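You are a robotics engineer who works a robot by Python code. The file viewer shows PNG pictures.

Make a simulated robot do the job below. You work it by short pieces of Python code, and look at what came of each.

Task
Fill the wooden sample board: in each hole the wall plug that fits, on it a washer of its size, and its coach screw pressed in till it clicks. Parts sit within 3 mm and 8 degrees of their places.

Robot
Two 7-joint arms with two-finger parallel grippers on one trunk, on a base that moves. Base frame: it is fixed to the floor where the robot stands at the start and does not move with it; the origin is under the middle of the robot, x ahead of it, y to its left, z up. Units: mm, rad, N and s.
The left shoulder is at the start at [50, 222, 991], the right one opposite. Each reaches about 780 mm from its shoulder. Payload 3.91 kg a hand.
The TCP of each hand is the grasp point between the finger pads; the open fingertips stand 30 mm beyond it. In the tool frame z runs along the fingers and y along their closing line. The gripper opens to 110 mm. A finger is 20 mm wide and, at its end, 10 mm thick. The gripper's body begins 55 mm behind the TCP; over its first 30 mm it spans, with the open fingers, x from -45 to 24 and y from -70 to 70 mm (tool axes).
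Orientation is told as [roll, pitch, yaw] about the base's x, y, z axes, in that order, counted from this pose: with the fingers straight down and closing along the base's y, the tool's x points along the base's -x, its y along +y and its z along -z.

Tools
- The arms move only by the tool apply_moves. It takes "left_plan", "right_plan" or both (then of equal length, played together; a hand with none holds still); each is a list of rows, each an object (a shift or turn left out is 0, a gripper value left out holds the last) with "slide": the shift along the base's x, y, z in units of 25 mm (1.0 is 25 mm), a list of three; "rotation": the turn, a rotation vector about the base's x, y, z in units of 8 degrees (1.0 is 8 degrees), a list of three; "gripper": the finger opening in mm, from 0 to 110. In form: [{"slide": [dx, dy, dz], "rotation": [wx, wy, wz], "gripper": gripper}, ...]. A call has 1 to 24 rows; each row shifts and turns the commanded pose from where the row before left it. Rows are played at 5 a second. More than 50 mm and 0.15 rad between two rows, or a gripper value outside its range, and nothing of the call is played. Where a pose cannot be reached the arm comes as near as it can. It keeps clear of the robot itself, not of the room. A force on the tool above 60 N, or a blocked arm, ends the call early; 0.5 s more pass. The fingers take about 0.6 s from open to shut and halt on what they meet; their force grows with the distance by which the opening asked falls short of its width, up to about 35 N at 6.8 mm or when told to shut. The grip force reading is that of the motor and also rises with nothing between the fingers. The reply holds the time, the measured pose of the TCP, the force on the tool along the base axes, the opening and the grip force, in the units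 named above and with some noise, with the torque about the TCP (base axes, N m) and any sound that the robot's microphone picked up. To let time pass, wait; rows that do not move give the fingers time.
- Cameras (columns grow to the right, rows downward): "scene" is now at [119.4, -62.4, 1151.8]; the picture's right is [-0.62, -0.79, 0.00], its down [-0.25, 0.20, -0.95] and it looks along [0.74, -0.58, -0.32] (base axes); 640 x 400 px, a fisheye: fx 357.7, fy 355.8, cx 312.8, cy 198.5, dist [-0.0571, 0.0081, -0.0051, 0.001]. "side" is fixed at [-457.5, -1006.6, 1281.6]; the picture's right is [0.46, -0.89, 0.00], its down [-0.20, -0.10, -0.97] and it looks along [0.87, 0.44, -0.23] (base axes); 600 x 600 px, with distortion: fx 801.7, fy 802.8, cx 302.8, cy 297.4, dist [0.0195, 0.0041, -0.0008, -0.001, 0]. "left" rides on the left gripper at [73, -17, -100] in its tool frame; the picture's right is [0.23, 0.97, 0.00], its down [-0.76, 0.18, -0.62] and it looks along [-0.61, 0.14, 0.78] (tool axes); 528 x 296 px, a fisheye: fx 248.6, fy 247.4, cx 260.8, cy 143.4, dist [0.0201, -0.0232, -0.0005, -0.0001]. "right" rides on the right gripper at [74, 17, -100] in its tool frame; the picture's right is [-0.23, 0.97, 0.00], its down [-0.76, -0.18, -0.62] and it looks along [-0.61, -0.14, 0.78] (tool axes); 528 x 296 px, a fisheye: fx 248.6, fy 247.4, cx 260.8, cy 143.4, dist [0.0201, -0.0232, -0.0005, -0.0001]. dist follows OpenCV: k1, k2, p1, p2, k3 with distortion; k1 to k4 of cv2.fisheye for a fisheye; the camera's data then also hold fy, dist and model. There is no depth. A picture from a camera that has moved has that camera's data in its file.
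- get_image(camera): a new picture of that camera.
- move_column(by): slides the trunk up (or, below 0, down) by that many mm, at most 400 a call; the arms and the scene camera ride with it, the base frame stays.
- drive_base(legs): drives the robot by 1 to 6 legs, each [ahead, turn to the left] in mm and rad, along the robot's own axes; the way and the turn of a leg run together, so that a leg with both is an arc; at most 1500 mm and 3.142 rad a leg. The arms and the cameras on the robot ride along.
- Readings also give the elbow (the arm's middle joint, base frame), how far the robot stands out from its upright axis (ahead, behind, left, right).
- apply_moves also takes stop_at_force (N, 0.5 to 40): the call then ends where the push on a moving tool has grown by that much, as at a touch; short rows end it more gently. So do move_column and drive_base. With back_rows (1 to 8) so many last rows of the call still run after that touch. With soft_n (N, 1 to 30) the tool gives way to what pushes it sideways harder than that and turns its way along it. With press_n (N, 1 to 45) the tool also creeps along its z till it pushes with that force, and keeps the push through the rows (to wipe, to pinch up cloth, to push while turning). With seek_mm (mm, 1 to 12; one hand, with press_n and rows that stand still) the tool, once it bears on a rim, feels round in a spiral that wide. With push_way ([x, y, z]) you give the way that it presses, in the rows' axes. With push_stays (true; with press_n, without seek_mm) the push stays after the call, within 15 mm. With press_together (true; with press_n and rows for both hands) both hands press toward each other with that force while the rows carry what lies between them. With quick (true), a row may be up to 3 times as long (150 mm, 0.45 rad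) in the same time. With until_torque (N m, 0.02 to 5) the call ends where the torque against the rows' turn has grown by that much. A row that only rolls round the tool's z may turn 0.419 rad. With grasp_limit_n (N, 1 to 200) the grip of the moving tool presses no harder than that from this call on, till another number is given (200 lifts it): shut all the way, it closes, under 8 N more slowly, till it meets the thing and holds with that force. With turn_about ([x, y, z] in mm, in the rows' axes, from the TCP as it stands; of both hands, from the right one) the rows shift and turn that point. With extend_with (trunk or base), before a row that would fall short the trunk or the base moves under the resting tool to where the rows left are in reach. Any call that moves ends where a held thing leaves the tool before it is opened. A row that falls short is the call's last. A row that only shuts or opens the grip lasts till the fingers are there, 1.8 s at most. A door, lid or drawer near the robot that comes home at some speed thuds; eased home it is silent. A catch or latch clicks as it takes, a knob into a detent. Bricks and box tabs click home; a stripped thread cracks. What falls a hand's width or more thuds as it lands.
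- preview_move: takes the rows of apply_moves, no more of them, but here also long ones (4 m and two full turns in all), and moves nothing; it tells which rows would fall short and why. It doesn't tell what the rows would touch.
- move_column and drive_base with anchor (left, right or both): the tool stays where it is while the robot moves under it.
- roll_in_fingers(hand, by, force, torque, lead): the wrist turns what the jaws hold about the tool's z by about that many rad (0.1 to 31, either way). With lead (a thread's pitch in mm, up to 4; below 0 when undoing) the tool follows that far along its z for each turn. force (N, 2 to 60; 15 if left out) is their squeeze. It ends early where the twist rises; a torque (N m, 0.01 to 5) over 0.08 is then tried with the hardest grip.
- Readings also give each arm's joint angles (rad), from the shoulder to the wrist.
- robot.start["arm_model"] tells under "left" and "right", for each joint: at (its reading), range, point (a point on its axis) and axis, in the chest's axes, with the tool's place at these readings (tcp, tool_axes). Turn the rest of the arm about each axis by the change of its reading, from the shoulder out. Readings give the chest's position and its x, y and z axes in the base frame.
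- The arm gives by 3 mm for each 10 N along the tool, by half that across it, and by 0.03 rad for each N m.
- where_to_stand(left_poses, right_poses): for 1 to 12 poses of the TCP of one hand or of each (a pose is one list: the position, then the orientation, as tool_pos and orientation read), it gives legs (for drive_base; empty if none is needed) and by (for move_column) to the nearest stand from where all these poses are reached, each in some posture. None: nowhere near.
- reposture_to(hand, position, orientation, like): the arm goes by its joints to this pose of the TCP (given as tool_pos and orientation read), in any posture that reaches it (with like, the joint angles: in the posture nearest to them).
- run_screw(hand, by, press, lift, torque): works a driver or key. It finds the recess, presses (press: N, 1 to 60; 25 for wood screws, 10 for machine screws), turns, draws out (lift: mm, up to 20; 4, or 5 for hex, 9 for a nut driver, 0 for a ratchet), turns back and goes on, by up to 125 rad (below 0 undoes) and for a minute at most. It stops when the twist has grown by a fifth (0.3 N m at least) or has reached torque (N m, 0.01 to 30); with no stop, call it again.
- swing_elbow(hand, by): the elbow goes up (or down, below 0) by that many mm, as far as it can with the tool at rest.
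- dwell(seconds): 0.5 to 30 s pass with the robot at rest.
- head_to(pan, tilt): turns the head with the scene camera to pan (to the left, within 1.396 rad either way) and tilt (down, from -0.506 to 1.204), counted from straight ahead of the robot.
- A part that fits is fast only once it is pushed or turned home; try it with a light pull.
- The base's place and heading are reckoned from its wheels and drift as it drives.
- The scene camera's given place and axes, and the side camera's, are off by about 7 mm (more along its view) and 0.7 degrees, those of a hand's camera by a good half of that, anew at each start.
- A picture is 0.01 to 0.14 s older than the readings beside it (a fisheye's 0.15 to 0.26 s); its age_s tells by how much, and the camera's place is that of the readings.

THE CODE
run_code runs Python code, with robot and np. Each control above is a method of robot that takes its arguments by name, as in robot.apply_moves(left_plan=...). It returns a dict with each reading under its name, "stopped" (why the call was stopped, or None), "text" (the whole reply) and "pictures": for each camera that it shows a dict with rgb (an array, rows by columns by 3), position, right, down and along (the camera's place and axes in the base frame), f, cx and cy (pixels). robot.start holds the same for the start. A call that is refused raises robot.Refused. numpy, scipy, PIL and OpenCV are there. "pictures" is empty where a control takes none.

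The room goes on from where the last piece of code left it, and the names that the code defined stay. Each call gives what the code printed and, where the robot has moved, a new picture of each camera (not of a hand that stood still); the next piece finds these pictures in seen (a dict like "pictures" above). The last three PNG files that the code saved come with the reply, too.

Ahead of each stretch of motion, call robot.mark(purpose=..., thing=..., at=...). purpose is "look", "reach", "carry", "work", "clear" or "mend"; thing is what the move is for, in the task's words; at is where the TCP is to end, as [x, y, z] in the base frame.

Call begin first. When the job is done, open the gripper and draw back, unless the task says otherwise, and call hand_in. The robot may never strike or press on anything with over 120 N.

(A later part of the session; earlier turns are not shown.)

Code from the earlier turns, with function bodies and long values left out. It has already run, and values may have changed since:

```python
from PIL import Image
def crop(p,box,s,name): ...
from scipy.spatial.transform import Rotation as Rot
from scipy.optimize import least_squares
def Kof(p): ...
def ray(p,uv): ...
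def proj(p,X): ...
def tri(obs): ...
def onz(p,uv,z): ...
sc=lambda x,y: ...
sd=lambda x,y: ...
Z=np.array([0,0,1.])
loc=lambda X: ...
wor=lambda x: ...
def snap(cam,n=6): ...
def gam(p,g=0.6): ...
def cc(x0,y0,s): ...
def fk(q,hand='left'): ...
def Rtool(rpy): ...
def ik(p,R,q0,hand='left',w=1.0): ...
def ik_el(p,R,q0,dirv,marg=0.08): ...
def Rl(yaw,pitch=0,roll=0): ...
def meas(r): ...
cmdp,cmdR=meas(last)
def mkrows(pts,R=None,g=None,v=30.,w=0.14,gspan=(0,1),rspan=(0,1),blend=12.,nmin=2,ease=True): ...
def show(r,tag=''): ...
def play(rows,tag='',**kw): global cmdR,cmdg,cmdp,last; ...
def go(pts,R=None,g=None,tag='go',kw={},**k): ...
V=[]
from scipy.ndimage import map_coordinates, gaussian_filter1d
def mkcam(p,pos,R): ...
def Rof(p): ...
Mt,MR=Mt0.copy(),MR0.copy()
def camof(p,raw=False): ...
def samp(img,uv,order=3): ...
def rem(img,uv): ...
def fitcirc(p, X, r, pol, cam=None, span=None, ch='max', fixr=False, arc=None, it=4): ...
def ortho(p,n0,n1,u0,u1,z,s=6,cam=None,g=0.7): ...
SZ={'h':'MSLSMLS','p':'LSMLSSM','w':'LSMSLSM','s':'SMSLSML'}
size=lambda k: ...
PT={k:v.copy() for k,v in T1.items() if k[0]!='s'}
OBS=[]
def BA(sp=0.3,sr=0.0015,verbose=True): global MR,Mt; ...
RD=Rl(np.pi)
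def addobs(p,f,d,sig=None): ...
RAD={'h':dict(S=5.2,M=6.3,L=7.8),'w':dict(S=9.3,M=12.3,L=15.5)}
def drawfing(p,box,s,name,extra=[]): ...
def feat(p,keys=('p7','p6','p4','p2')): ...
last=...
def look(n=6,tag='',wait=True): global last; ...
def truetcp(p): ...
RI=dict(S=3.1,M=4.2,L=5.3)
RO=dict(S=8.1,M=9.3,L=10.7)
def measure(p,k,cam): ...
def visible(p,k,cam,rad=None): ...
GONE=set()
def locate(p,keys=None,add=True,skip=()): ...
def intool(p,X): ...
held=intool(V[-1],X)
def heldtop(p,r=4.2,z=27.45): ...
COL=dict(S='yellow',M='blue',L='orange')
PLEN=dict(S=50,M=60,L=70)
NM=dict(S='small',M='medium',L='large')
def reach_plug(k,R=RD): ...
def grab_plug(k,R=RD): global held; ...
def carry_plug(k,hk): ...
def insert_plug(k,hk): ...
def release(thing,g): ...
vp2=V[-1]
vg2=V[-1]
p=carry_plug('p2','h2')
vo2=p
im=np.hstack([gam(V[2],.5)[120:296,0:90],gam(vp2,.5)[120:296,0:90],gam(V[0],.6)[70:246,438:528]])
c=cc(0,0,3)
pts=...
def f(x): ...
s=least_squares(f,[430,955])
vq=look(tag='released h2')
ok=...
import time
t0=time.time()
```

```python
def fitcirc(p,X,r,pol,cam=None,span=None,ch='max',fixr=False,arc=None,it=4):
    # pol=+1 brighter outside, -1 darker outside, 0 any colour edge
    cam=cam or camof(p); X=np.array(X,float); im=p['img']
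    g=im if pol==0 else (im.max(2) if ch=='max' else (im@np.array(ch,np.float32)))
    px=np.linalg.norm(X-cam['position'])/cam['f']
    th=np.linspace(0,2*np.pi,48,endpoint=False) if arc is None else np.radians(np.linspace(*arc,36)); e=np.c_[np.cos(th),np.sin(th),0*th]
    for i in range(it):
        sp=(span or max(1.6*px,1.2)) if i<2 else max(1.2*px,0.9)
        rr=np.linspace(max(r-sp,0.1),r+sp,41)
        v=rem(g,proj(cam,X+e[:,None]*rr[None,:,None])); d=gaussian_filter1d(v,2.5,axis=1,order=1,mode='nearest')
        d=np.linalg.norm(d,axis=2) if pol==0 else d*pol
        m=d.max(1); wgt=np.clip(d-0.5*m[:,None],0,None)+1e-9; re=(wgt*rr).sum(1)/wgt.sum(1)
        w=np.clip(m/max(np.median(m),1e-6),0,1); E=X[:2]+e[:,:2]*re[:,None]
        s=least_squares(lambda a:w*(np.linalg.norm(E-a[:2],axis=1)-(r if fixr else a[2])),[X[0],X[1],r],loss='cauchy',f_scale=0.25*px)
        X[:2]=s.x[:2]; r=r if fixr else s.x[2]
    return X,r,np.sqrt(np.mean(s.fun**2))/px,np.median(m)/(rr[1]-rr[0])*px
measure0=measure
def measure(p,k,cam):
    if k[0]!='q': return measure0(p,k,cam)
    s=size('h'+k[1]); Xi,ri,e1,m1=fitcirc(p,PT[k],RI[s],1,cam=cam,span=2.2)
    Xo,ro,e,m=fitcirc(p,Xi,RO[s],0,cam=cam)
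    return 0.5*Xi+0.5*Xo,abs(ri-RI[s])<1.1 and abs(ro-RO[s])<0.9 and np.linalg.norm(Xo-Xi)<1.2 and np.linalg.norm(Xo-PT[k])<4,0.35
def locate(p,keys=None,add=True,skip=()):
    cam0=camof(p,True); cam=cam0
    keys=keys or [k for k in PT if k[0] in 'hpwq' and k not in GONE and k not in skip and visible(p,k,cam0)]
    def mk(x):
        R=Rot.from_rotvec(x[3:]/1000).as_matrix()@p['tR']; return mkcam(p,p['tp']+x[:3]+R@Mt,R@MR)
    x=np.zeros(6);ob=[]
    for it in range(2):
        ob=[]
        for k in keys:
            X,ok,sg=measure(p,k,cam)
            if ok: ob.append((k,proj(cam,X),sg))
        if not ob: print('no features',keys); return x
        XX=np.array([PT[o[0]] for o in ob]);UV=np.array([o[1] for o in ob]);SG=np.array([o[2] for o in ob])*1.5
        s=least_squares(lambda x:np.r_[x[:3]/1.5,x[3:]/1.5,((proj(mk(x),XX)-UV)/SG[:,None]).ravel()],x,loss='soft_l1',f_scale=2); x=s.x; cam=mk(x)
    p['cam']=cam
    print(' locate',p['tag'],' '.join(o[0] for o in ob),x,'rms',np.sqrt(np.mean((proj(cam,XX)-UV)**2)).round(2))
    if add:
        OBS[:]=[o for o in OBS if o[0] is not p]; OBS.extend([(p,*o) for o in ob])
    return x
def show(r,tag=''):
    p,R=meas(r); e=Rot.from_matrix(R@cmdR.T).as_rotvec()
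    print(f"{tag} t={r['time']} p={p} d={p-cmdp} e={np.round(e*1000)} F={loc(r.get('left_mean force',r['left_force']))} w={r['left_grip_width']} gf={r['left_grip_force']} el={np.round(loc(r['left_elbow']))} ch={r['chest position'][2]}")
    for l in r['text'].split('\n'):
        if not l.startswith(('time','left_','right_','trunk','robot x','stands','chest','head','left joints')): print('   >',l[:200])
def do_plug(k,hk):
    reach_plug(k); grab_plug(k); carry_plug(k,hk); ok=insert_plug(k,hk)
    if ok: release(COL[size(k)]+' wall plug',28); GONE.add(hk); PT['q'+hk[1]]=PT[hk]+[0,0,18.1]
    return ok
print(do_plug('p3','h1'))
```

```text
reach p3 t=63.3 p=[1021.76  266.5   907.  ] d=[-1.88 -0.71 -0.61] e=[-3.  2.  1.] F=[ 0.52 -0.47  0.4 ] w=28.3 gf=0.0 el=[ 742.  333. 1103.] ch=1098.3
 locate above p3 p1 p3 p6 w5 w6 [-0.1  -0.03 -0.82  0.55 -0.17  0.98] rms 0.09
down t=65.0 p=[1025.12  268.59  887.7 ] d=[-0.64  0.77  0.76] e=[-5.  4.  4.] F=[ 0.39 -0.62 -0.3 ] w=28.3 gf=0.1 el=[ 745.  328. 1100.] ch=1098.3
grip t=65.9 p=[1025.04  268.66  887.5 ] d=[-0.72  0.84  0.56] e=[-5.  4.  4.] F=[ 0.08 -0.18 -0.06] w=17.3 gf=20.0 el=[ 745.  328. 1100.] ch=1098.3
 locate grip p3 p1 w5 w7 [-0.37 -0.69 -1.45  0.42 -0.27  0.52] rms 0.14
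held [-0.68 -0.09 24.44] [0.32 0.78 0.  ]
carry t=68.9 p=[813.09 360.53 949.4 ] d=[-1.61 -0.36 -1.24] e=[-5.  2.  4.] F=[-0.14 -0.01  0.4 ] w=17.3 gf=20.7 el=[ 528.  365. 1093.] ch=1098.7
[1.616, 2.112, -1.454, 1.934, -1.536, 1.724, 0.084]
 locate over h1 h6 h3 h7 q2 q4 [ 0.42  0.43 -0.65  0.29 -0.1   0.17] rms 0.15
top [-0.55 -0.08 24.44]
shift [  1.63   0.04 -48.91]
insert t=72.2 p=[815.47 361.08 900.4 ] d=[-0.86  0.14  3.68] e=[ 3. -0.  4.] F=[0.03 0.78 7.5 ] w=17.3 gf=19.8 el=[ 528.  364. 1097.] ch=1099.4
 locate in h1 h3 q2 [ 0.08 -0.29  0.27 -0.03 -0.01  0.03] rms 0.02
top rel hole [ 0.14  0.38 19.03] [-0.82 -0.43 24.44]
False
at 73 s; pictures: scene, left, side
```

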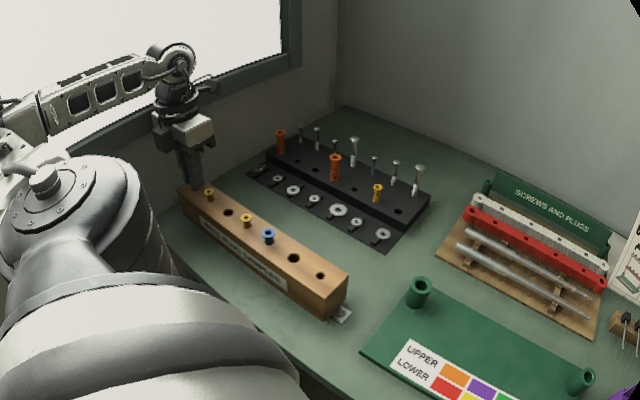

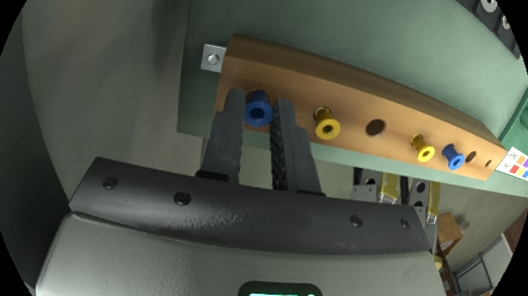

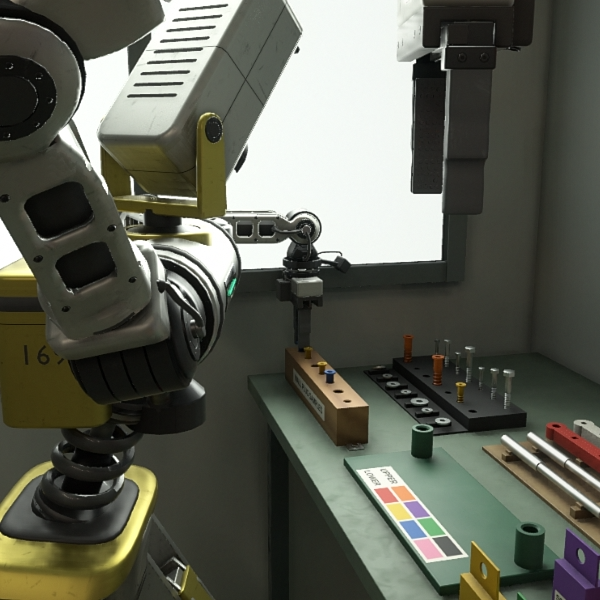

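```python
def release(thing,g):
    robot.mark(purpose='clear',thing=thing,at=list(wor(cmdp+[0,0,20]))); dz=max(0,meas(last)[0][2]-cmdp[2]-1.0)
    return play([{'gripper':g,'slide':[0,0,dz/25]},{}] if dz>1 else [{'gripper':g}],'open')
def insert_plug(k,hk):
    tp,tR=truetcp(V[-1]); d=PT[hk]+[0,0,18.3]-(tp+tR@held); print('shift',d)
    robot.mark(purpose='work',thing=COL[size(k)]+' wall plug into its hole',at=list(wor(tp+d)))
    r=go([cmdp+[d[0],d[1],-5],cmdp+[d[0],d[1],d[2]-4.5]],v=5,blend=2,kw=dict(stop_at_force=8),tag='insert')
    p=look(tag='in '+hk,n=4); locate(p,skip=[hk],add=False); tp,tR=truetcp(p); ht=heldtop(p,RI[size(k)],held[2]); top=tp+tR@ht
    print('top rel hole',top-PT[hk],ht)
    return abs(top[2]-PT[hk][2]-18.5)<1.3
release('blue wall plug',28); GONE.add('h1'); PT['q1']=PT['h1']+[0,0,18.1]
def reach_plug(k,R=RD):
    X=PT[k]; robot.mark(purpose='reach',thing=COL[size(k)]+' wall plug',at=list(wor(X+[0,0,24])))
    zt=max(cmdp[2]+22,X[2]+50)
    r=go([[cmdp[0],cmdp[1],zt],[X[0]-45,X[1],zt],X+[0,0,46]],R,g=32 if size(k)=='L' else 28,v=26,blend=16,rspan=(0.1,0.9),tag='reach '+k)
    p=look(tag='above '+k); locate(p); return p
print(do_plug('p1','h3'))
```

```text
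open t=73.4 p=[815.05 360.91 898.9 ] d=[-1.28 -0.02 -0.5 ] e=[3. 2. 4.] F=[ 0.35  0.09 -0.4 ] w=28.4 gf=0.1 el=[ 525.  363. 1100.] ch=1099.2
reach p1 t=76.0 p=[1022.64  358.67  917.7 ] d=[-1.66 -0.18  0.18] e=[-0.  4.  1.] F=[ 0.21  0.08 -0.2 ] w=32.3 gf=0.1 el=[ 734.  334. 1097.] ch=1099.2
 locate above p1 p1 w4 w6 w7 [ 0.19 -1.06 -0.78  0.38 -0.21  0.37] rms 0.11
down t=77.7 p=[1024.37  359.4   897.1 ] d=[-1.68 -0.57  0.77] e=[2. 6. 3.] F=[ 0.44 -0.26  0.5 ] w=32.3 gf=0.0 el=[ 740.  334. 1093.] ch=1099.2
grip t=78.8 p=[1024.22  359.53  897.1 ] d=[-1.83 -0.44  0.77] e=[2. 6. 3.] F=[ 0.05 -0.1   0.19] w=20.0 gf=17.2 el=[ 740.  334. 1093.] ch=1099.2
 locate grip p1 w3 w4 w6 w7 [ 0.73 -0.09 -1.23  0.33 -0.12  0.16] rms 0.11
held [-0.66 -0.19 24.34] [-0.1   0.81  0.  ]
carry t=81.7 p=[814.09 268.95 960.8 ] d=[ 0.13 -0.27  0.3 ] e=[2. 4. 5.] F=[ 0.32  0.65 -0.6 ] w=20.0 gf=17.1 el=[ 550.  366. 1088.] ch=1097.2
[1.672, 2.04, -1.435, 2.206, -1.471, 1.784, 0.436]
 locate over h3 h7 q2 q4 q5 q1 [-0.77  0.09 -0.1   0.02  0.08 -0.53] rms 0.21
top [ 0.45  0.01 24.34]
shift [  0.83  -0.06 -60.91]
insert t=86.0 p=[814.22 269.1  900.6 ] d=[-0.57 -0.06  5.52] e=[2. 4. 3.] F=[-0.61 -0.53  1.5 ] w=20.0 gf=16.8 el=[ 544.  367. 1095.] ch=1097.2
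   > stopped in row 16 (left hand): the force on the tool changed by as much as was asked; the commanded pose now lies on the row's line, as far along as the tool got
 locate in h3 h6 h7 q2 q5 q1 [-0.16  0.04 -0.7   0.17 -0.03  0.2 ] rms 0.2
top rel hole [ 0.33  0.03 18.41] [ 0.35 -0.02 24.34]
open t=87.0 p=[814.08 269.09 900.5 ] d=[-0.14 -0.01 -0.1 ] e=[2. 4. 3.] F=[0.14 0.4  0.01] w=27.8 gf=0.1 el=[ 544.  367. 1095.] ch=1097.2
True
at 87 s; pictures: scene, left, side
```

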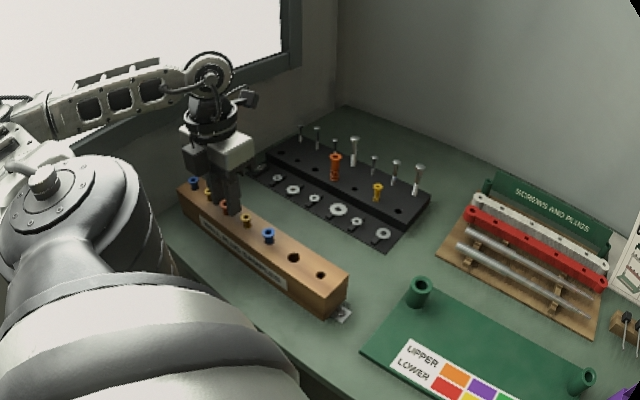

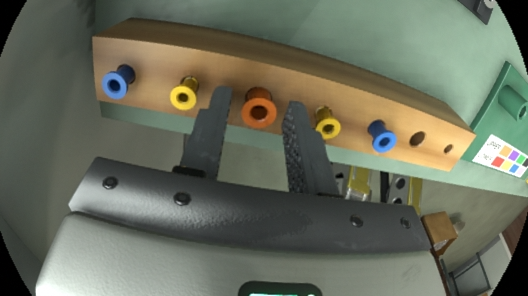

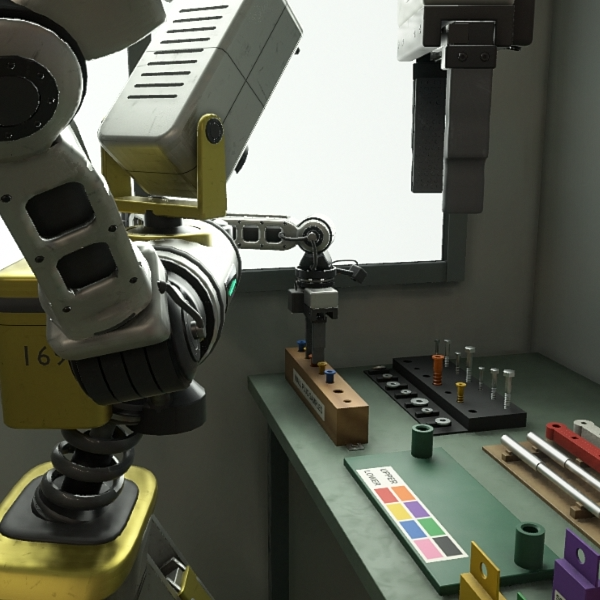

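```python
p=look(tag='released h3',wait=False); locate(p)
def pv(pts):
    P=[cmdp]+[np.array(a,float) for a in pts]
    return robot.preview_move(left_plan=[{'slide':(wor(b-a)/25).tolist()} for a,b in zip(P,P[1:])])['text']
print(pv([(1020,220,930),(812.7,131,990),(812.7,131,960),(812.7,131,930),(812.7,131,900)]))
print(pv([(1020,130,930),(812,85,970),(812,85,940),(812,85,920),(812,85,900)]))
print(pv([(1020,330,930),(1084,358,930),(1084,358,880)]))
print(last['trunk travel left (down, up)'])
```

```text
locate released h3 h6 h7 q2 q5 q1 q3 [-0.09  0.25 -0.67 -0.29  0.    0.24] rms 0.31
every row is in reach
every row is in reach
every row is in reach
[-340.0, 143.0]
at 87 s; pictures: scene, side
```

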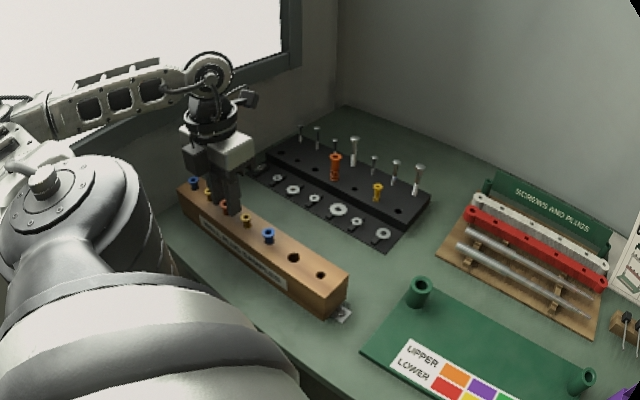

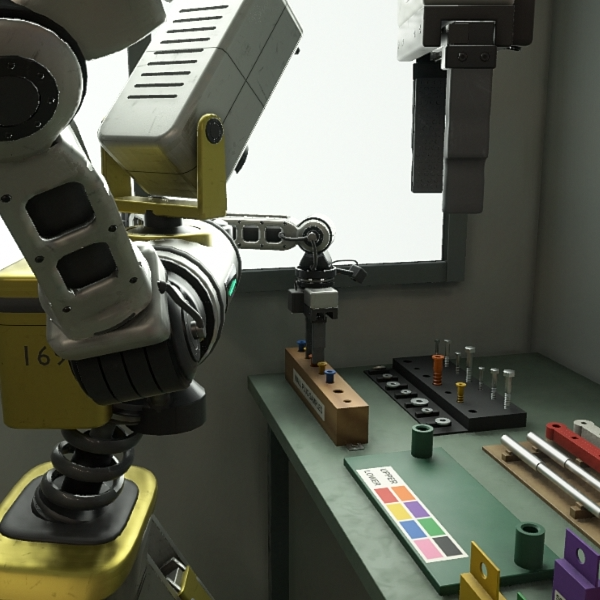

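```python
R7=Rl(np.pi,0.045)
def reach_plug(k,R=RD):
    X=PT[k]-R@[0,0,24]; robot.mark(purpose='reach',thing=COL[size(k)]+' wall plug',at=list(wor(X)))
    zt=max(cmdp[2]+22,X[2]+26)
    r=go([[cmdp[0],cmdp[1],zt],[X[0]-45,X[1],zt],X+[0,0,22]],R,g=32 if size(k)=='L' else 28,v=26,blend=16,rspan=(0.1,0.9),tag='reach '+k)
    p=look(tag='above '+k); locate(p); return p
def grab_plug(k,R=RD):
    global held
    p=V[-1]; tp,tR=truetcp(p); X=measure(p,k,camof(p))[0]; print('seen-model',X-PT[k]); d=(X+PT[k])/2-R@[0,0,24]-tp
    go([cmdp+[d[0],d[1],d[2]*0.5],cmdp+d],v=9,tag='down')
    r=play([{'gripper':0}],'grip',grasp_limit_n=20); GONE.add(k)
    p=look(tag='grip '+k,wait=False,n=4); locate(p,add=False)
    X=fitcirc(p,PT[k],RI[size(k)],1,span=2)[0]; held=intool(p,X); print('held',held,X-PT[k])
    assert abs(r['left_grip_width']-dict(S=15.,M=17.5,L=20.2)[size(k)])<1.5
def carry_plug(k,hk,R=RD):
    global held
    assert size(k)==size(hk)
    h=PT[hk]-R@held; L=PLEN[size(k)]; robot.mark(purpose='carry',thing=COL[size(k)]+' wall plug',at=list(wor(h+[0,0,18])))
    rows=mkrows([cmdp+[0,0,45],[975,cmdp[1]+0.2*(h[1]-cmdp[1]),h[2]+L+12],[860,h[1]+0.08*(cmdp[1]-h[1]),h[2]+L+20],h+[0,0,L+9]],v=26,blend=22)
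    t=robot.preview_move(left_plan=rows)['text']; assert t.startswith('every'),t
    r=play(rows,'carry'); print(r['left_joint angles'])
    p=look(tag='over '+hk); locate(p,skip=[hk]); held=heldtop(p,RI[size(k)],held[2]); print('top',held); return p
def do_plug(k,hk,R=RD):
    reach_plug(k,R); grab_plug(k,R); carry_plug(k,hk,R); ok=insert_plug(k,hk)
    if ok: release(COL[size(k)]+' wall plug',28); GONE.add(hk); PT['q'+hk[1]]=PT[hk]+[0,0,18.1]; locate(look(tag='released '+hk,wait=False))
    return ok
ok=do_plug('p4','h6')
if ok: ok=do_plug('p6','h7',R7)
print(ok)
```

```text
reach p4 t=89.6 p=[1022.57  220.17  916.7 ] d=[-0.66 -1.05 -0.83] e=[1. 4. 1.] F=[-0.18 -0.65  0.1 ] w=32.0 gf=0.1 el=[ 749.  321. 1098.] ch=1097.3
 locate above p4 p4 p6 w2 [ 0.64  1.37 -1.06  0.18 -0.1   0.6 ] rms 0.1
seen-model [ 0.05 -0.02  0.  ]
down t=91.3 p=[1022.44  222.57  896.1 ] d=[-0.82  1.39 -1.11] e=[1. 2. 1.] F=[-0.39  0.76  0.1 ] w=32.0 gf=0.1 el=[ 752.  322. 1095.] ch=1097.2
grip t=92.3 p=[1022.37  222.63  896.  ] d=[-0.89  1.46 -1.21] e=[1. 2. 1.] F=[-0.17 -0.1  -0.1 ] w=20.3 gf=17.4 el=[ 752.  322. 1095.] ch=1097.2
 locate grip p4 p6 w2 w6 w7 [ 0.37 -0.91 -0.54  0.1   0.14  0.59] rms 0.12
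held [ 1.25 -0.02 23.93] [0.7  0.55 0.  ]
carry t=95.4 p=[810.46 130.68 959.6 ] d=[-0.95 -0.56 -0.5 ] e=[1. 2. 3.] F=[ 0.54  0.59 -0.4 ] w=20.3 gf=18.0 el=[ 652.  365. 1101.] ch=1097.2
[1.644, 1.7, -1.398, 2.466, -1.384, 1.731, 1.042]
 locate over h6 h7 q2 q4 q5 q1 q3 [ 0.28  1.18 -0.24  0.16  0.03 -0.43] rms 0.25
top [ 1.37 -0.21 23.93]
shift [  0.36  -0.64 -60.16]
insert t=99.4 p=[811.49 131.38 899.5 ] d=[-0.29  0.77  4.06] e=[1. 2. 1.] F=[-0.31  0.55  1.5 ] w=20.3 gf=17.4 el=[ 648.  367. 1100.] ch=1097.1
   > stopped in row 15 (left hand): the force on the tool changed by as much as was asked; the commanded pose now lies on the row's line, as far along as the tool got
 locate in h6 q4 q5 q3 [ 1.   -0.77  0.76  0.05 -0.02 -0.42] rms 0.36
top rel hole [ 1.14 -0.84 19.16] [ 1.36  0.22 23.93]
open t=100.5 p=[811.18 131.78 899.6 ] d=[-0.3   0.41  0.1 ] e=[1. 2. 1.] F=[-0.02 -0.16  0.06] w=28.3 gf=0.0 el=[ 646.  368. 1099.] ch=1097.2
 locate released h6 q4 q5 q3 q6 [ 0.31  0.02 -0.03  0.17 -0.01 -0.31] rms 0.39
reach p6 t=103.3 p=[1023.76  127.61  897.9 ] d=[ 0.14 -1.73  0.39] e=[-1.  1.  1.] F=[ 0.34  0.23 -0.6 ] w=28.3 gf=0.1 el=[ 795.  292. 1089.] ch=1098.7
 locate above p6 w2 w3 w4 [ 0.32  0.72  0.17  0.1  -0.02 -0.07] rms 0.05
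seen-model [ 0.06 -0.26  0.  ]
down t=104.9 p=[1023.65  128.38  875.5 ] d=[ 0.31 -1.69  0.76] e=[-0.  1.  1.] F=[ 0.36 -0.19 -0.3 ] w=28.3 gf=0.0 el=[ 797.  294. 1082.] ch=1098.7
grip t=106.1 p=[1023.57  128.45  875.6 ] d=[ 0.24 -1.63  0.86] e=[-0.  1.  3.] F=[0.01 0.06 0.11] w=15.1 gf=20.6 el=[ 797.  294. 1082.] ch=1098.7
 locate grip p6 w2 w3 w4 [ 0.34  0.58 -0.18  0.02 -0.03 -0.04] rms 0.06
held [-0.28  0.48 23.93] [ 0.  -0.8  0. ]
carry t=109.1 p=[812.94  85.   940.1 ] d=[-0.55 -0.58  0.02] e=[-0.  1.  3.] F=[0.21 0.08 0.1 ] w=15.1 gf=20.7 el=[ 708.  351. 1100.] ch=1098.7
[1.499, 1.501, -1.353, 2.468, -1.417, 1.681, 1.237]
 locate over h7 q4 q5 q3 q6 [ 0.31  0.86 -0.28  0.01 -0.02 -0.32] rms 0.35
top [ 0.63 -0.1  23.93]
shift [ -1.22  -0.75 -40.4 ]
insert t=112.7 p=[812.26  84.4  898.9 ] d=[ 0.   -0.43  3.72] e=[ 0. -2.  1.] F=[ 0.37 -0.33  0.  ] w=15.1 gf=20.4 el=[ 705.  350. 1095.] ch=1098.6
   > stopped in row 12 (left hand): the force on the tool changed by as much as was asked; the commanded pose now lies on the row's line, as far along as the tool got
 locate in h7 q4 q5 q6 [-0.01  0.82 -0.82  0.02  0.    0.18] rms 0.17
top rel hole [-1.22  0.18 17.1 ] [-0.31 -0.06 23.93]
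False
at 113 s; pictures: scene, left, side
```

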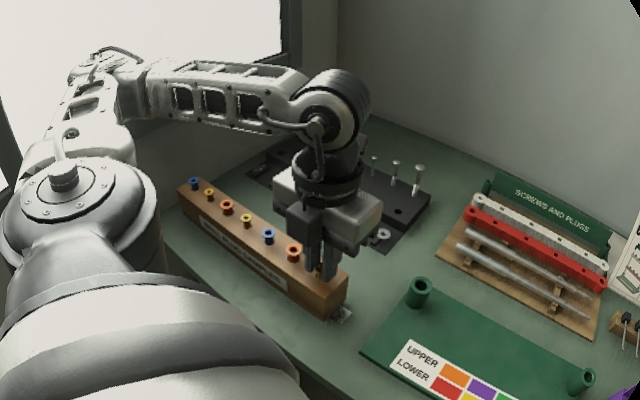

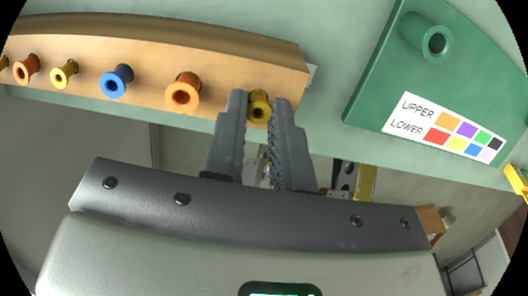

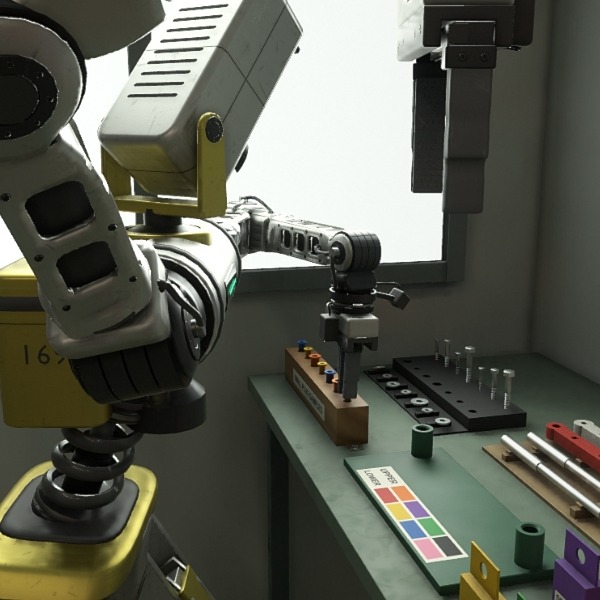

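```python
release('yellow wall plug',28); GONE.add('h7'); PT['q7']=PT['h7']+[0,0,18.1]; locate(look(tag='released h7',wait=False))
BA(sp=1.2,sr=0.0015,verbose=False)
for i in range(1,8): print(i,PT[f'h{i}'],PT[f'q{i}']-PT[f'h{i}'])
Sa=snap('side',8);crop(gam(Sa),(275,325,475,455),7,'a.png')
VT={v['tag']:v for v in V}
ims=[ortho(VT[t],780,846,50,395,857.2,s=4) for t in ('over h5','over h4','over h2','released h3','over h7')]
Image.fromarray(np.vstack(ims)).save('b.png')
ims=[ortho(VT[t],935,995,55,395,812.7,s=4) for t in ('above p7','above p5','above p4','above p3','above p2','above p6')]
Image.fromarray(np.vstack(ims)).save('c.png')
```

```text
open t=113.8 p=[812.19  84.47 898.9 ] d=[-0.07  0.07  0.  ] e=[ 0. -2.  3.] F=[-0.12  0.38  0.01] w=28.0 gf=0.1 el=[ 705.  350. 1095.] ch=1098.7
 locate released h7 q4 q5 q6 q7 [ 0.31  0.56 -0.43 -0.1  -0.01  0.04] rms 0.19
mount [  75.76  -16.95 -101.65] [-5.33 -4.56 -7.17] +- [0.33 0.25 0.45 0.91 1.24 1.6 ] cost 49.447528176249605 303
1 [814.56 360.78 857.32] [-0.03 -0.35 18.64]
2 [814.29 315.   857.31] [-0.15 -0.57 18.74]
3 [813.82 269.05 857.25] [-0.38 -0.55 18.36]
4 [813.45 223.11 857.3 ] [-0.35 -0.02 18.46]
5 [812.91 177.17 857.29] [-0.13  0.17 18.54]
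6 [812.57 131.03 857.28] [-0.09 -0.22 18.28]
7 [812.08  84.86 857.31] [-0.1   0.   18.12]
at 114 s; pictures: scene, left, side, a.png, b.png, c.png
```

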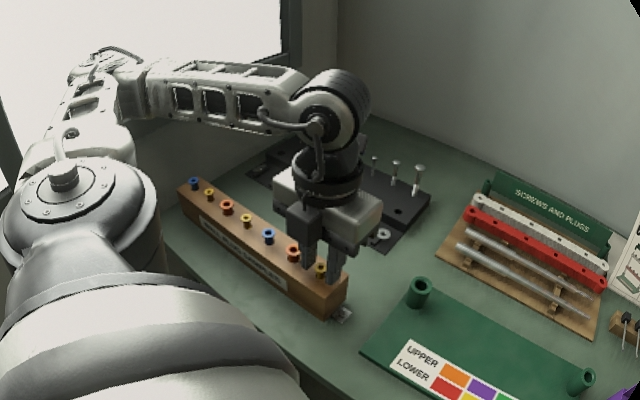

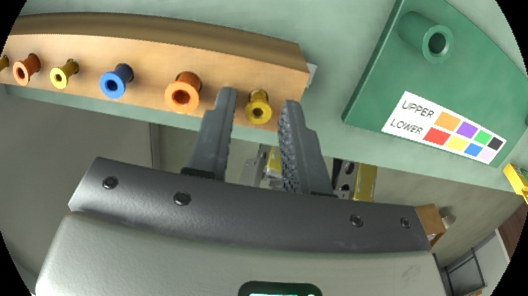

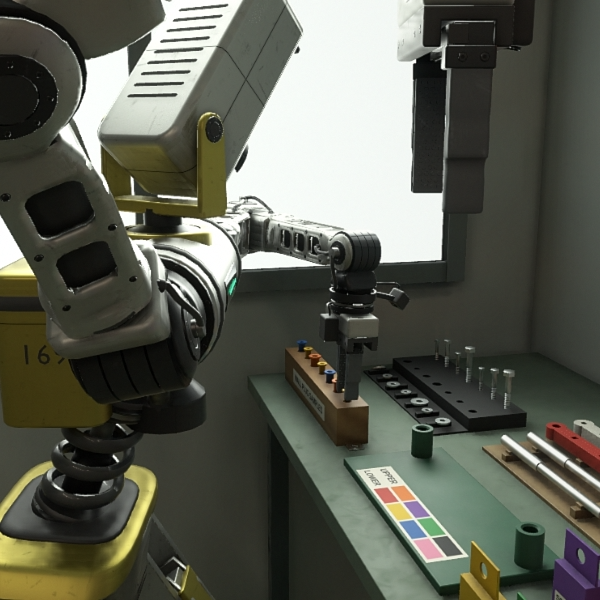

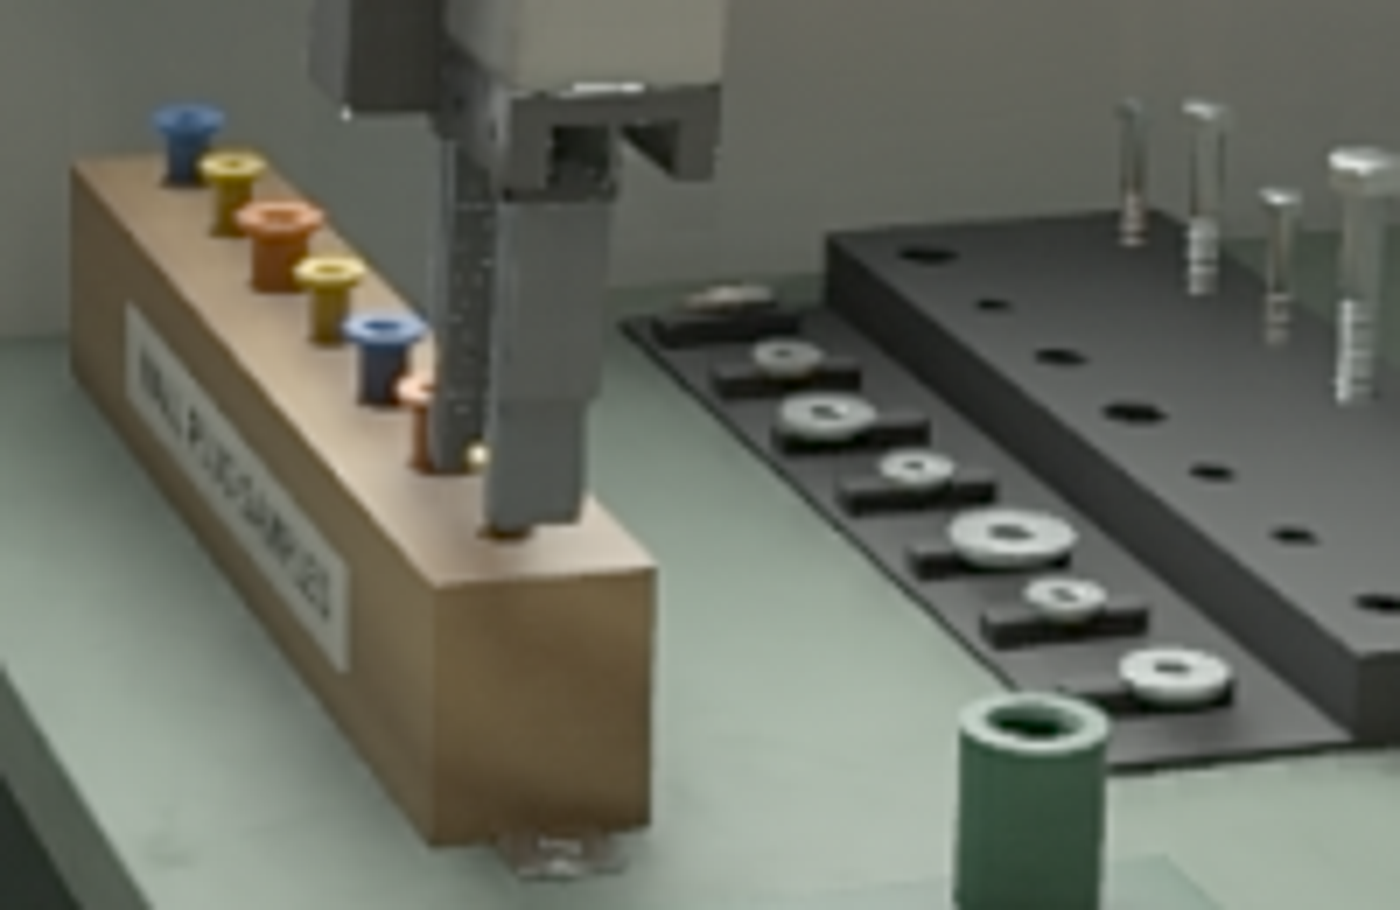

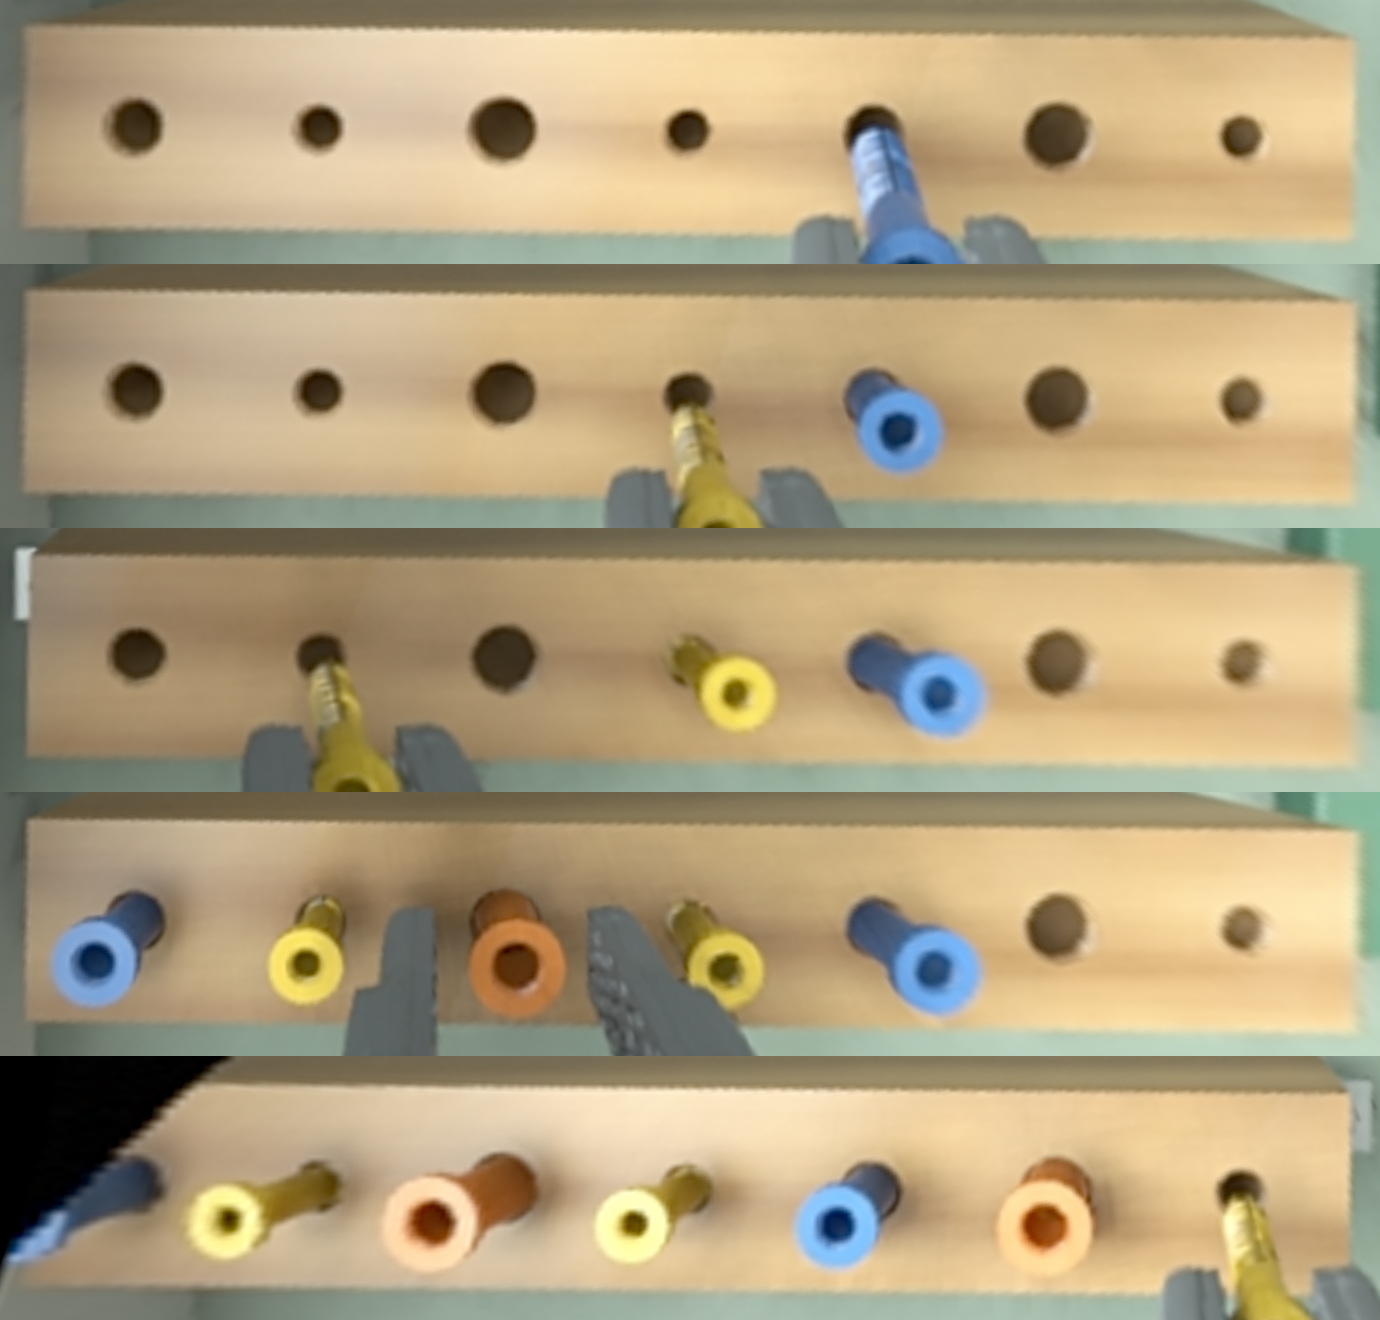

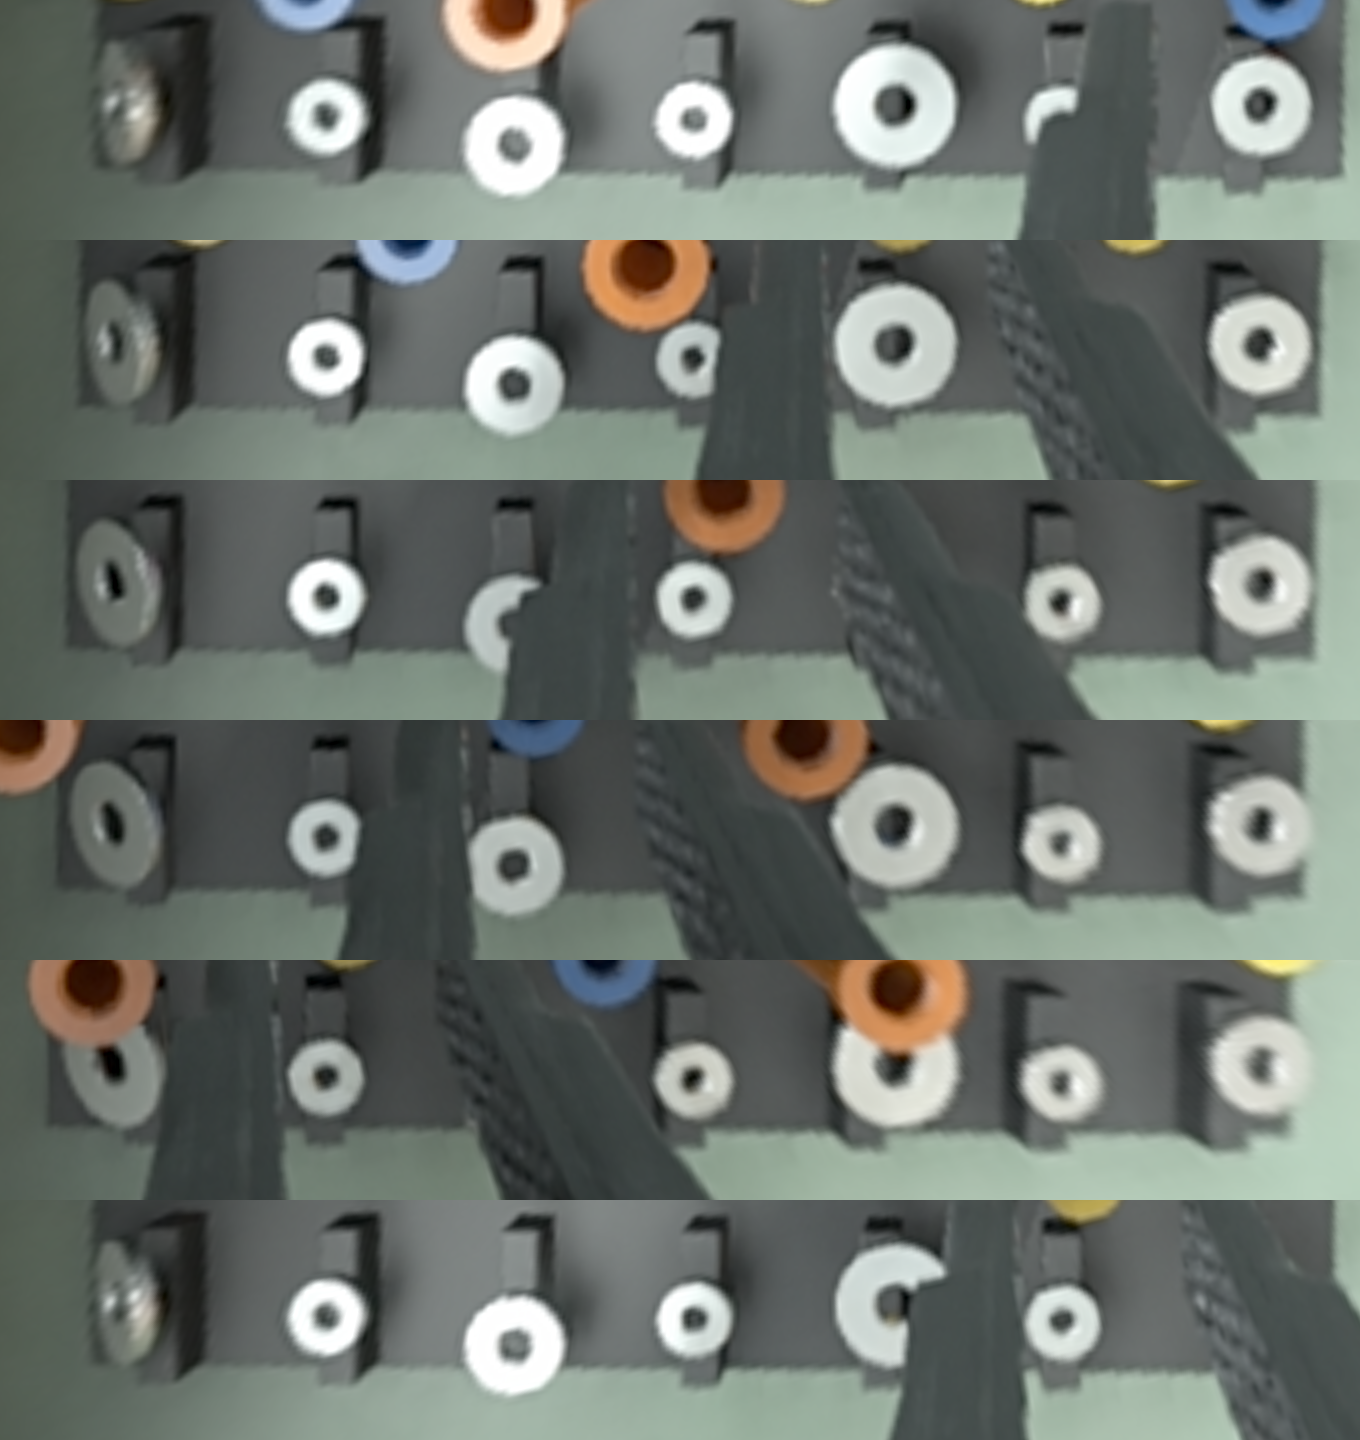

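```python
H=np.array([PT[f'h{i}'] for i in range(1,8)]); BC=H.mean(0); eu=np.linalg.svd((H-BC)[:,:2])[2][0]; eu=np.r_[eu*np.sign(eu[1]),0]; en=np.cross(eu,Z); print(BC,eu,(H-BC)@eu,(H-BC)@en)
EO=dict(far=25.,near=25.,left=166.,right=166.); ED=dict(far=(en,eu,158),near=(-en,eu,158),left=(eu,en,20),right=(-eu,en,20))
def edgeobs(p,cam,span=2.5):
    out=[]
    for nm,(a,b,L) in ED.items():
        for t in np.arange(-L,L+1,8 if L>30 else 4.):
            X=BC+a*EO[nm]+b*t; PT['_']=X; vis=visible(p,'_',cam,3); del PT['_']
            if not vis: continue
            rr=np.linspace(-span,span,31); P=X+a*rr[:,None,None]+b*np.linspace(-2,2,5)[None,:,None]
            v=rem(p['img'],proj(cam,P)).mean(1); d=np.linalg.norm(gaussian_filter1d(v,2,axis=0,order=1,mode='nearest'),axis=1)
            ins=v[:4].mean(0)
            if np.linalg.norm(v[0]-v[-1])<18 or not(1.1<ins[0]/ins[1]<1.55 and 1.2<ins[0]/ins[2]<2.6) or d.argmax() in (0,1,29,30): continue
            w=np.clip(d-.5*d.max(),0,None); o=(w*rr).sum()/w.sum(); out.append((nm,t,o,proj(cam,X+a*o)))
    return out
acc={k:[] for k in EO}
for t in ('over h5','in h5','over h4','over h2','over h3','released h3','over h1','over h6','over h7','released h7'):
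    eo=edgeobs(VT[t],camof(VT[t])); d={k:[e[2] for e in eo if e[0]==k] for k in EO}; print(t,{k:(round(float(np.median(v)),2),round(float(np.std(v)),2),len(v)) for k,v in d.items() if v})
    if t in ('over h5','in h5','over h4','over h2'):
        for k in d: acc[k]+=d[k]
for k in EO: EO[k]+=np.median(acc[k])
print(EO)
SZ['t']=SZ['p'];RAD['t']=RAD['h']
for i,ts in {7:['above p5','above p4','above p3','above p2'],5:['above p2','above p6','above p3','above p4'],3:['above p6','above p4','above p1'],2:['above p4','above p3','above p6','above p1'],1:['above p4','above p6'],4:['above p6']}.items():
    ob=[]
    for t in ts:
        v=VT[t]; X,rr,e,m=fitcirc(v,[*PT[f'p{i}'][:2],819.5],RAD['t'][size(f'p{i}')],1,span=3); print(i,t,X-PT[f'p{i}'],round(rr,2),round(e,2),round(m,1))
```

```text
[813.39 223.   857.29] [0.01 1.   0.  ] [ 137.79   92.     46.06    0.11  -45.84  -91.98 -138.15] [-0.08  0.06  0.02  0.07 -0.05  0.03 -0.04]
over h5 {'far': (-0.16, 0.12, 40), 'near': (0.58, 0.25, 31), 'left': (-0.25, 0.2, 11), 'right': (0.33, 0.08, 11)}
in h5 {'far': (-0.33, 0.07, 35), 'near': (0.93, 0.07, 31), 'left': (0.47, 0.08, 5), 'right': (0.55, 0.09, 11)}
over h4 {'far': (-0.22, 0.13, 40), 'near': (0.73, 0.07, 31), 'left': (-0.2, 0.13, 11), 'right': (0.67, 0.16, 11)}
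over h2 {'far': (-0.2, 0.16, 40), 'near': (0.52, 0.11, 31), 'left': (-0.82, 0.96, 11), 'right': (0.95, 0.21, 11)}
over h3 {'far': (-0.28, 0.17, 40), 'near': (0.63, 0.17, 30), 'left': (-0.65, 0.07, 11), 'right': (0.71, 0.16, 11)}
released h3 {'far': (-0.42, 0.07, 40), 'near': (0.86, 0.17, 29), 'left': (-0.56, 0.05, 11), 'right': (1.11, 0.24, 11)}
over h1 {'far': (-0.21, 0.09, 40), 'near': (0.47, 0.07, 32), 'left': (-1.55, 0.25, 10), 'right': (0.88, 0.16, 11)}
over h6 {'far': (-0.27, 0.1, 38), 'near': (0.76, 0.08, 30), 'left': (0.02, 0.27, 2), 'right': (0.08, 0.05, 11)}
over h7 {'far': (-0.33, 0.09, 30), 'near': (0.74, 0.11, 30), 'right': (-0.67, 0.09, 9)}
released h7 {'far': (-0.38, 0.09, 26), 'near': (0.76, 0.42, 25), 'right': (-0.34, 0.77, 4)}
{'far': np.float64(24.754308524085477), 'near': np.float64(25.714184221115897), 'left': np.float64(165.80343406670872), 'right': np.float64(166.55513418670134)}
7 above p5 [ -0.81  -1.57 -42.22] 7.18 0.17 27.7
7 above p4 [ -0.75  -1.71 -42.22] 6.82 0.18 26.4
7 above p3 [ -0.92  -2.09 -42.22] 6.7 0.16 25.6
7 above p2 [ -0.58  -2.76 -42.22] 6.79 0.21 26.3
5 above p2 [ -0.99  -1.36 -32.21] 5.56 0.17 26.6
5 above p6 [ -0.9    0.6  -32.21] 5.63 0.1 33.7
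5 above p3 [ -0.94  -0.98 -32.21] 5.61 0.14 23.5
5 above p4 [ -1.03  -0.72 -32.21] 5.77 0.15 24.4
3 above p6 [ -1.03   1.67 -42.24] 7.26 0.09 56.9
3 above p4 [ -0.68   0.34 -42.24] 6.92 0.11 26.1
3 above p1 [ -0.93  -1.11 -42.24] 6.86 0.18 18.8
2 above p4 [ -0.91   1.07 -32.15] 5.97 0.09 41.1
2 above p3 [ -0.9    0.65 -32.15] 5.87 0.07 22.6
2 above p6 [ -1.03   2.46 -32.15] 5.93 0.07 39.7
2 above p1 [ -0.82  -0.68 -32.15] 5.81 0.1 16.4
1 above p4 [ -0.79   1.33 -52.16] 8.37 0.09 25.7
1 above p6 [ -1.04   2.84 -52.16] 8.36 0.11 22.5
4 above p6 [ -0.93   1.13 -52.17] 8.5 0.1 49.8
at 114 s; pictures: none, as the robot has not moved
```

```python
for i in range(1,8):
    PT[f't{i}']=np.r_[PT[f'p{i}'][:2],821.4]
SZ['v']=SZ['q']=SZ['h']; RAD['t']=dict(S=5.7,M=6.95,L=8.4); RAD['w']=RAD['v']=dict(S=9.2,M=12.2,L=15.2); WI=dict(S=3.3,M=4.3,L=5.3)
def measure(p,k,cam):
    s=size(k)
    if k[0]=='q':
        Xi,ri,e1,m1=fitcirc(p,PT[k],RI[s],1,cam=cam,span=2.2); Xo,ro,e,m=fitcirc(p,Xi,RO[s],0,cam=cam)
        return 0.5*Xi+0.5*Xo,abs(ri-RI[s])<1.1 and abs(ro-RO[s])<0.9 and np.linalg.norm(Xo-Xi)<1.2 and np.linalg.norm(Xo-PT[k])<4,0.35
    if k[0]=='p': return measure0(p,k,cam)
    r0=RAD[k[0]][s]; Xo,ro,e,m=fitcirc(p,PT[k],r0,dict(w=-1,v=0).get(k[0],1),cam=cam,span=3.2)
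    return Xo,abs(ro-r0)<0.7 and e<0.25 and m>6 and np.linalg.norm(Xo-PT[k])<4.5,0.4 if k[0] in 'wv' else 0.2
visible0=visible
def visible(p,k,cam,rad=None): return visible0(p,k,cam,rad or (RAD[k[0]][size(k)] if k[0] in RAD else RO[size(k)])+0.5)
def locate(p,keys=None,add=False,skip=()):
    cam0=camof(p,True); cam=cam0; atb=p['tp'][0]<900
    keys=keys or [k for k in PT if k[0] in ('hqv' if atb else 'pwt') and k not in GONE and k not in skip and visible(p,k,cam0)]
    def mk(x):
        R=Rot.from_rotvec(x[3:]/1000).as_matrix()@p['tR']; return mkcam(p,p['tp']+x[:3]+R@Mt,R@MR)
    x=np.zeros(6)
    for it in range(2):
        ob=[]
        for k in keys:
            X,ok,sg=measure(p,k,cam)
            if ok: ob.append((k,proj(cam,X),sg))
        eo=edgeobs(p,cam,3.5 if it==0 else 2.5) if atb else []
        if not ob and not eo: print('no features',keys); return x
        XX=np.array([PT[o[0]] for o in ob]);UV=np.array([o[1] for o in ob]);SG=np.array([o[2] for o in ob])*1.5
        if eo:
            cnt={k:sum(e[0]==k for e in eo) for k in EO}; EA=np.array([ED[e[0]][0] for e in eo]); E0=np.array([EO[e[0]] for e in eo]); EU=np.array([e[3] for e in eo])
            ES=np.array([(0.12 if e[0] in('far','near') else 0.7)*np.sqrt(max(cnt[e[0]],10)) for e in eo])
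            med={k:np.median([e[2] for e in eo if e[0]==k]) for k in EO if cnt[k]}; ES=ES*np.array([1 if abs(e[2]-med[e[0]])<0.7 else 30 for e in eo])
        def f(x):
            c_=mk(x); res=[x[:3]/1.5,x[3:]/1.2]
            if ob: res.append(((proj(c_,XX)-UV)/SG[:,None]).ravel())
            if eo: res.append((((onz(c_,EU,BC[2])-BC)*EA).sum(1)-E0)/ES)
            return np.concatenate(res)
        s=least_squares(f,x,loss='soft_l1',f_scale=2); x=s.x; cam=mk(x)
    p['cam']=cam
    print(' locate',p['tag'],' '.join(o[0] for o in ob),len(eo),x,'+-',np.sqrt(np.diag(np.linalg.inv(s.jac.T@s.jac)))[:3],'rms',np.sqrt(np.mean((proj(cam,XX)-UV)**2)).round(2) if ob else '')
    return x
locate(VT['released h7']);locate(VT['over h7'])
WOPEN=dict(S=27,M=33,L=39); WD=dict(S=18,M=24,L=30); WZ=23.5
def reach_washer(k,R=RD):
    X=PT[k]-R@[0,0,WZ]; robot.mark(purpose='reach',thing=NM[size(k)]+' washer',at=list(wor(X)))
    zt=cmdp[2]+24
    r=go([[cmdp[0],cmdp[1],zt],[870,cmdp[1]+0.4*(X[1]-cmdp[1]),zt],X+[-8,0,42],X+[0,0,20]],R,g=WOPEN[size(k)],gspan=(0.25,1),v=26,blend=18,rspan=(0.15,0.9),tag='reach '+k)
    p=look(tag='above '+k); locate(p); return p
p=reach_washer('w6',R7); crop(gam(p,.7),(0,0,528,296),2.5,'a.png'); print(measure(p,'w6',camof(p)),PT['w6'])
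```

```text
locate released h7 q4 q5 q6 q7 55 [ 0.59  0.22  0.45 -0.38  0.04 -0.61] +- [0.22 0.2  0.35] rms 0.09
 locate over h7 q4 q5 q3 q6 69 [ 0.33  0.41  0.35 -0.34 -0.1  -0.55] +- [0.24 0.3  0.46] rms 0.13
reach w6 t=116.3 p=[965.72 128.59 856.8 ] d=[ 0.27 -1.03  0.6 ] e=[-1.  1.  3.] F=[ 0.12 -0.91  0.8 ] w=28.0 gf=0.0 el=[ 758.  318. 1074.] ch=1098.7
 locate above w6 w2 w3 w4 w6 t6 t7 0 [-0.66  0.64 -0.78 -0.2  -0.06 -0.59] +- [0.13 0.14 0.31] rms 0.14
(array([964.46, 129.55, 812.72]), np.True_, 0.4) [964.39 129.62 812.72]
at 117 s; pictures: scene, left, side, a.png
```

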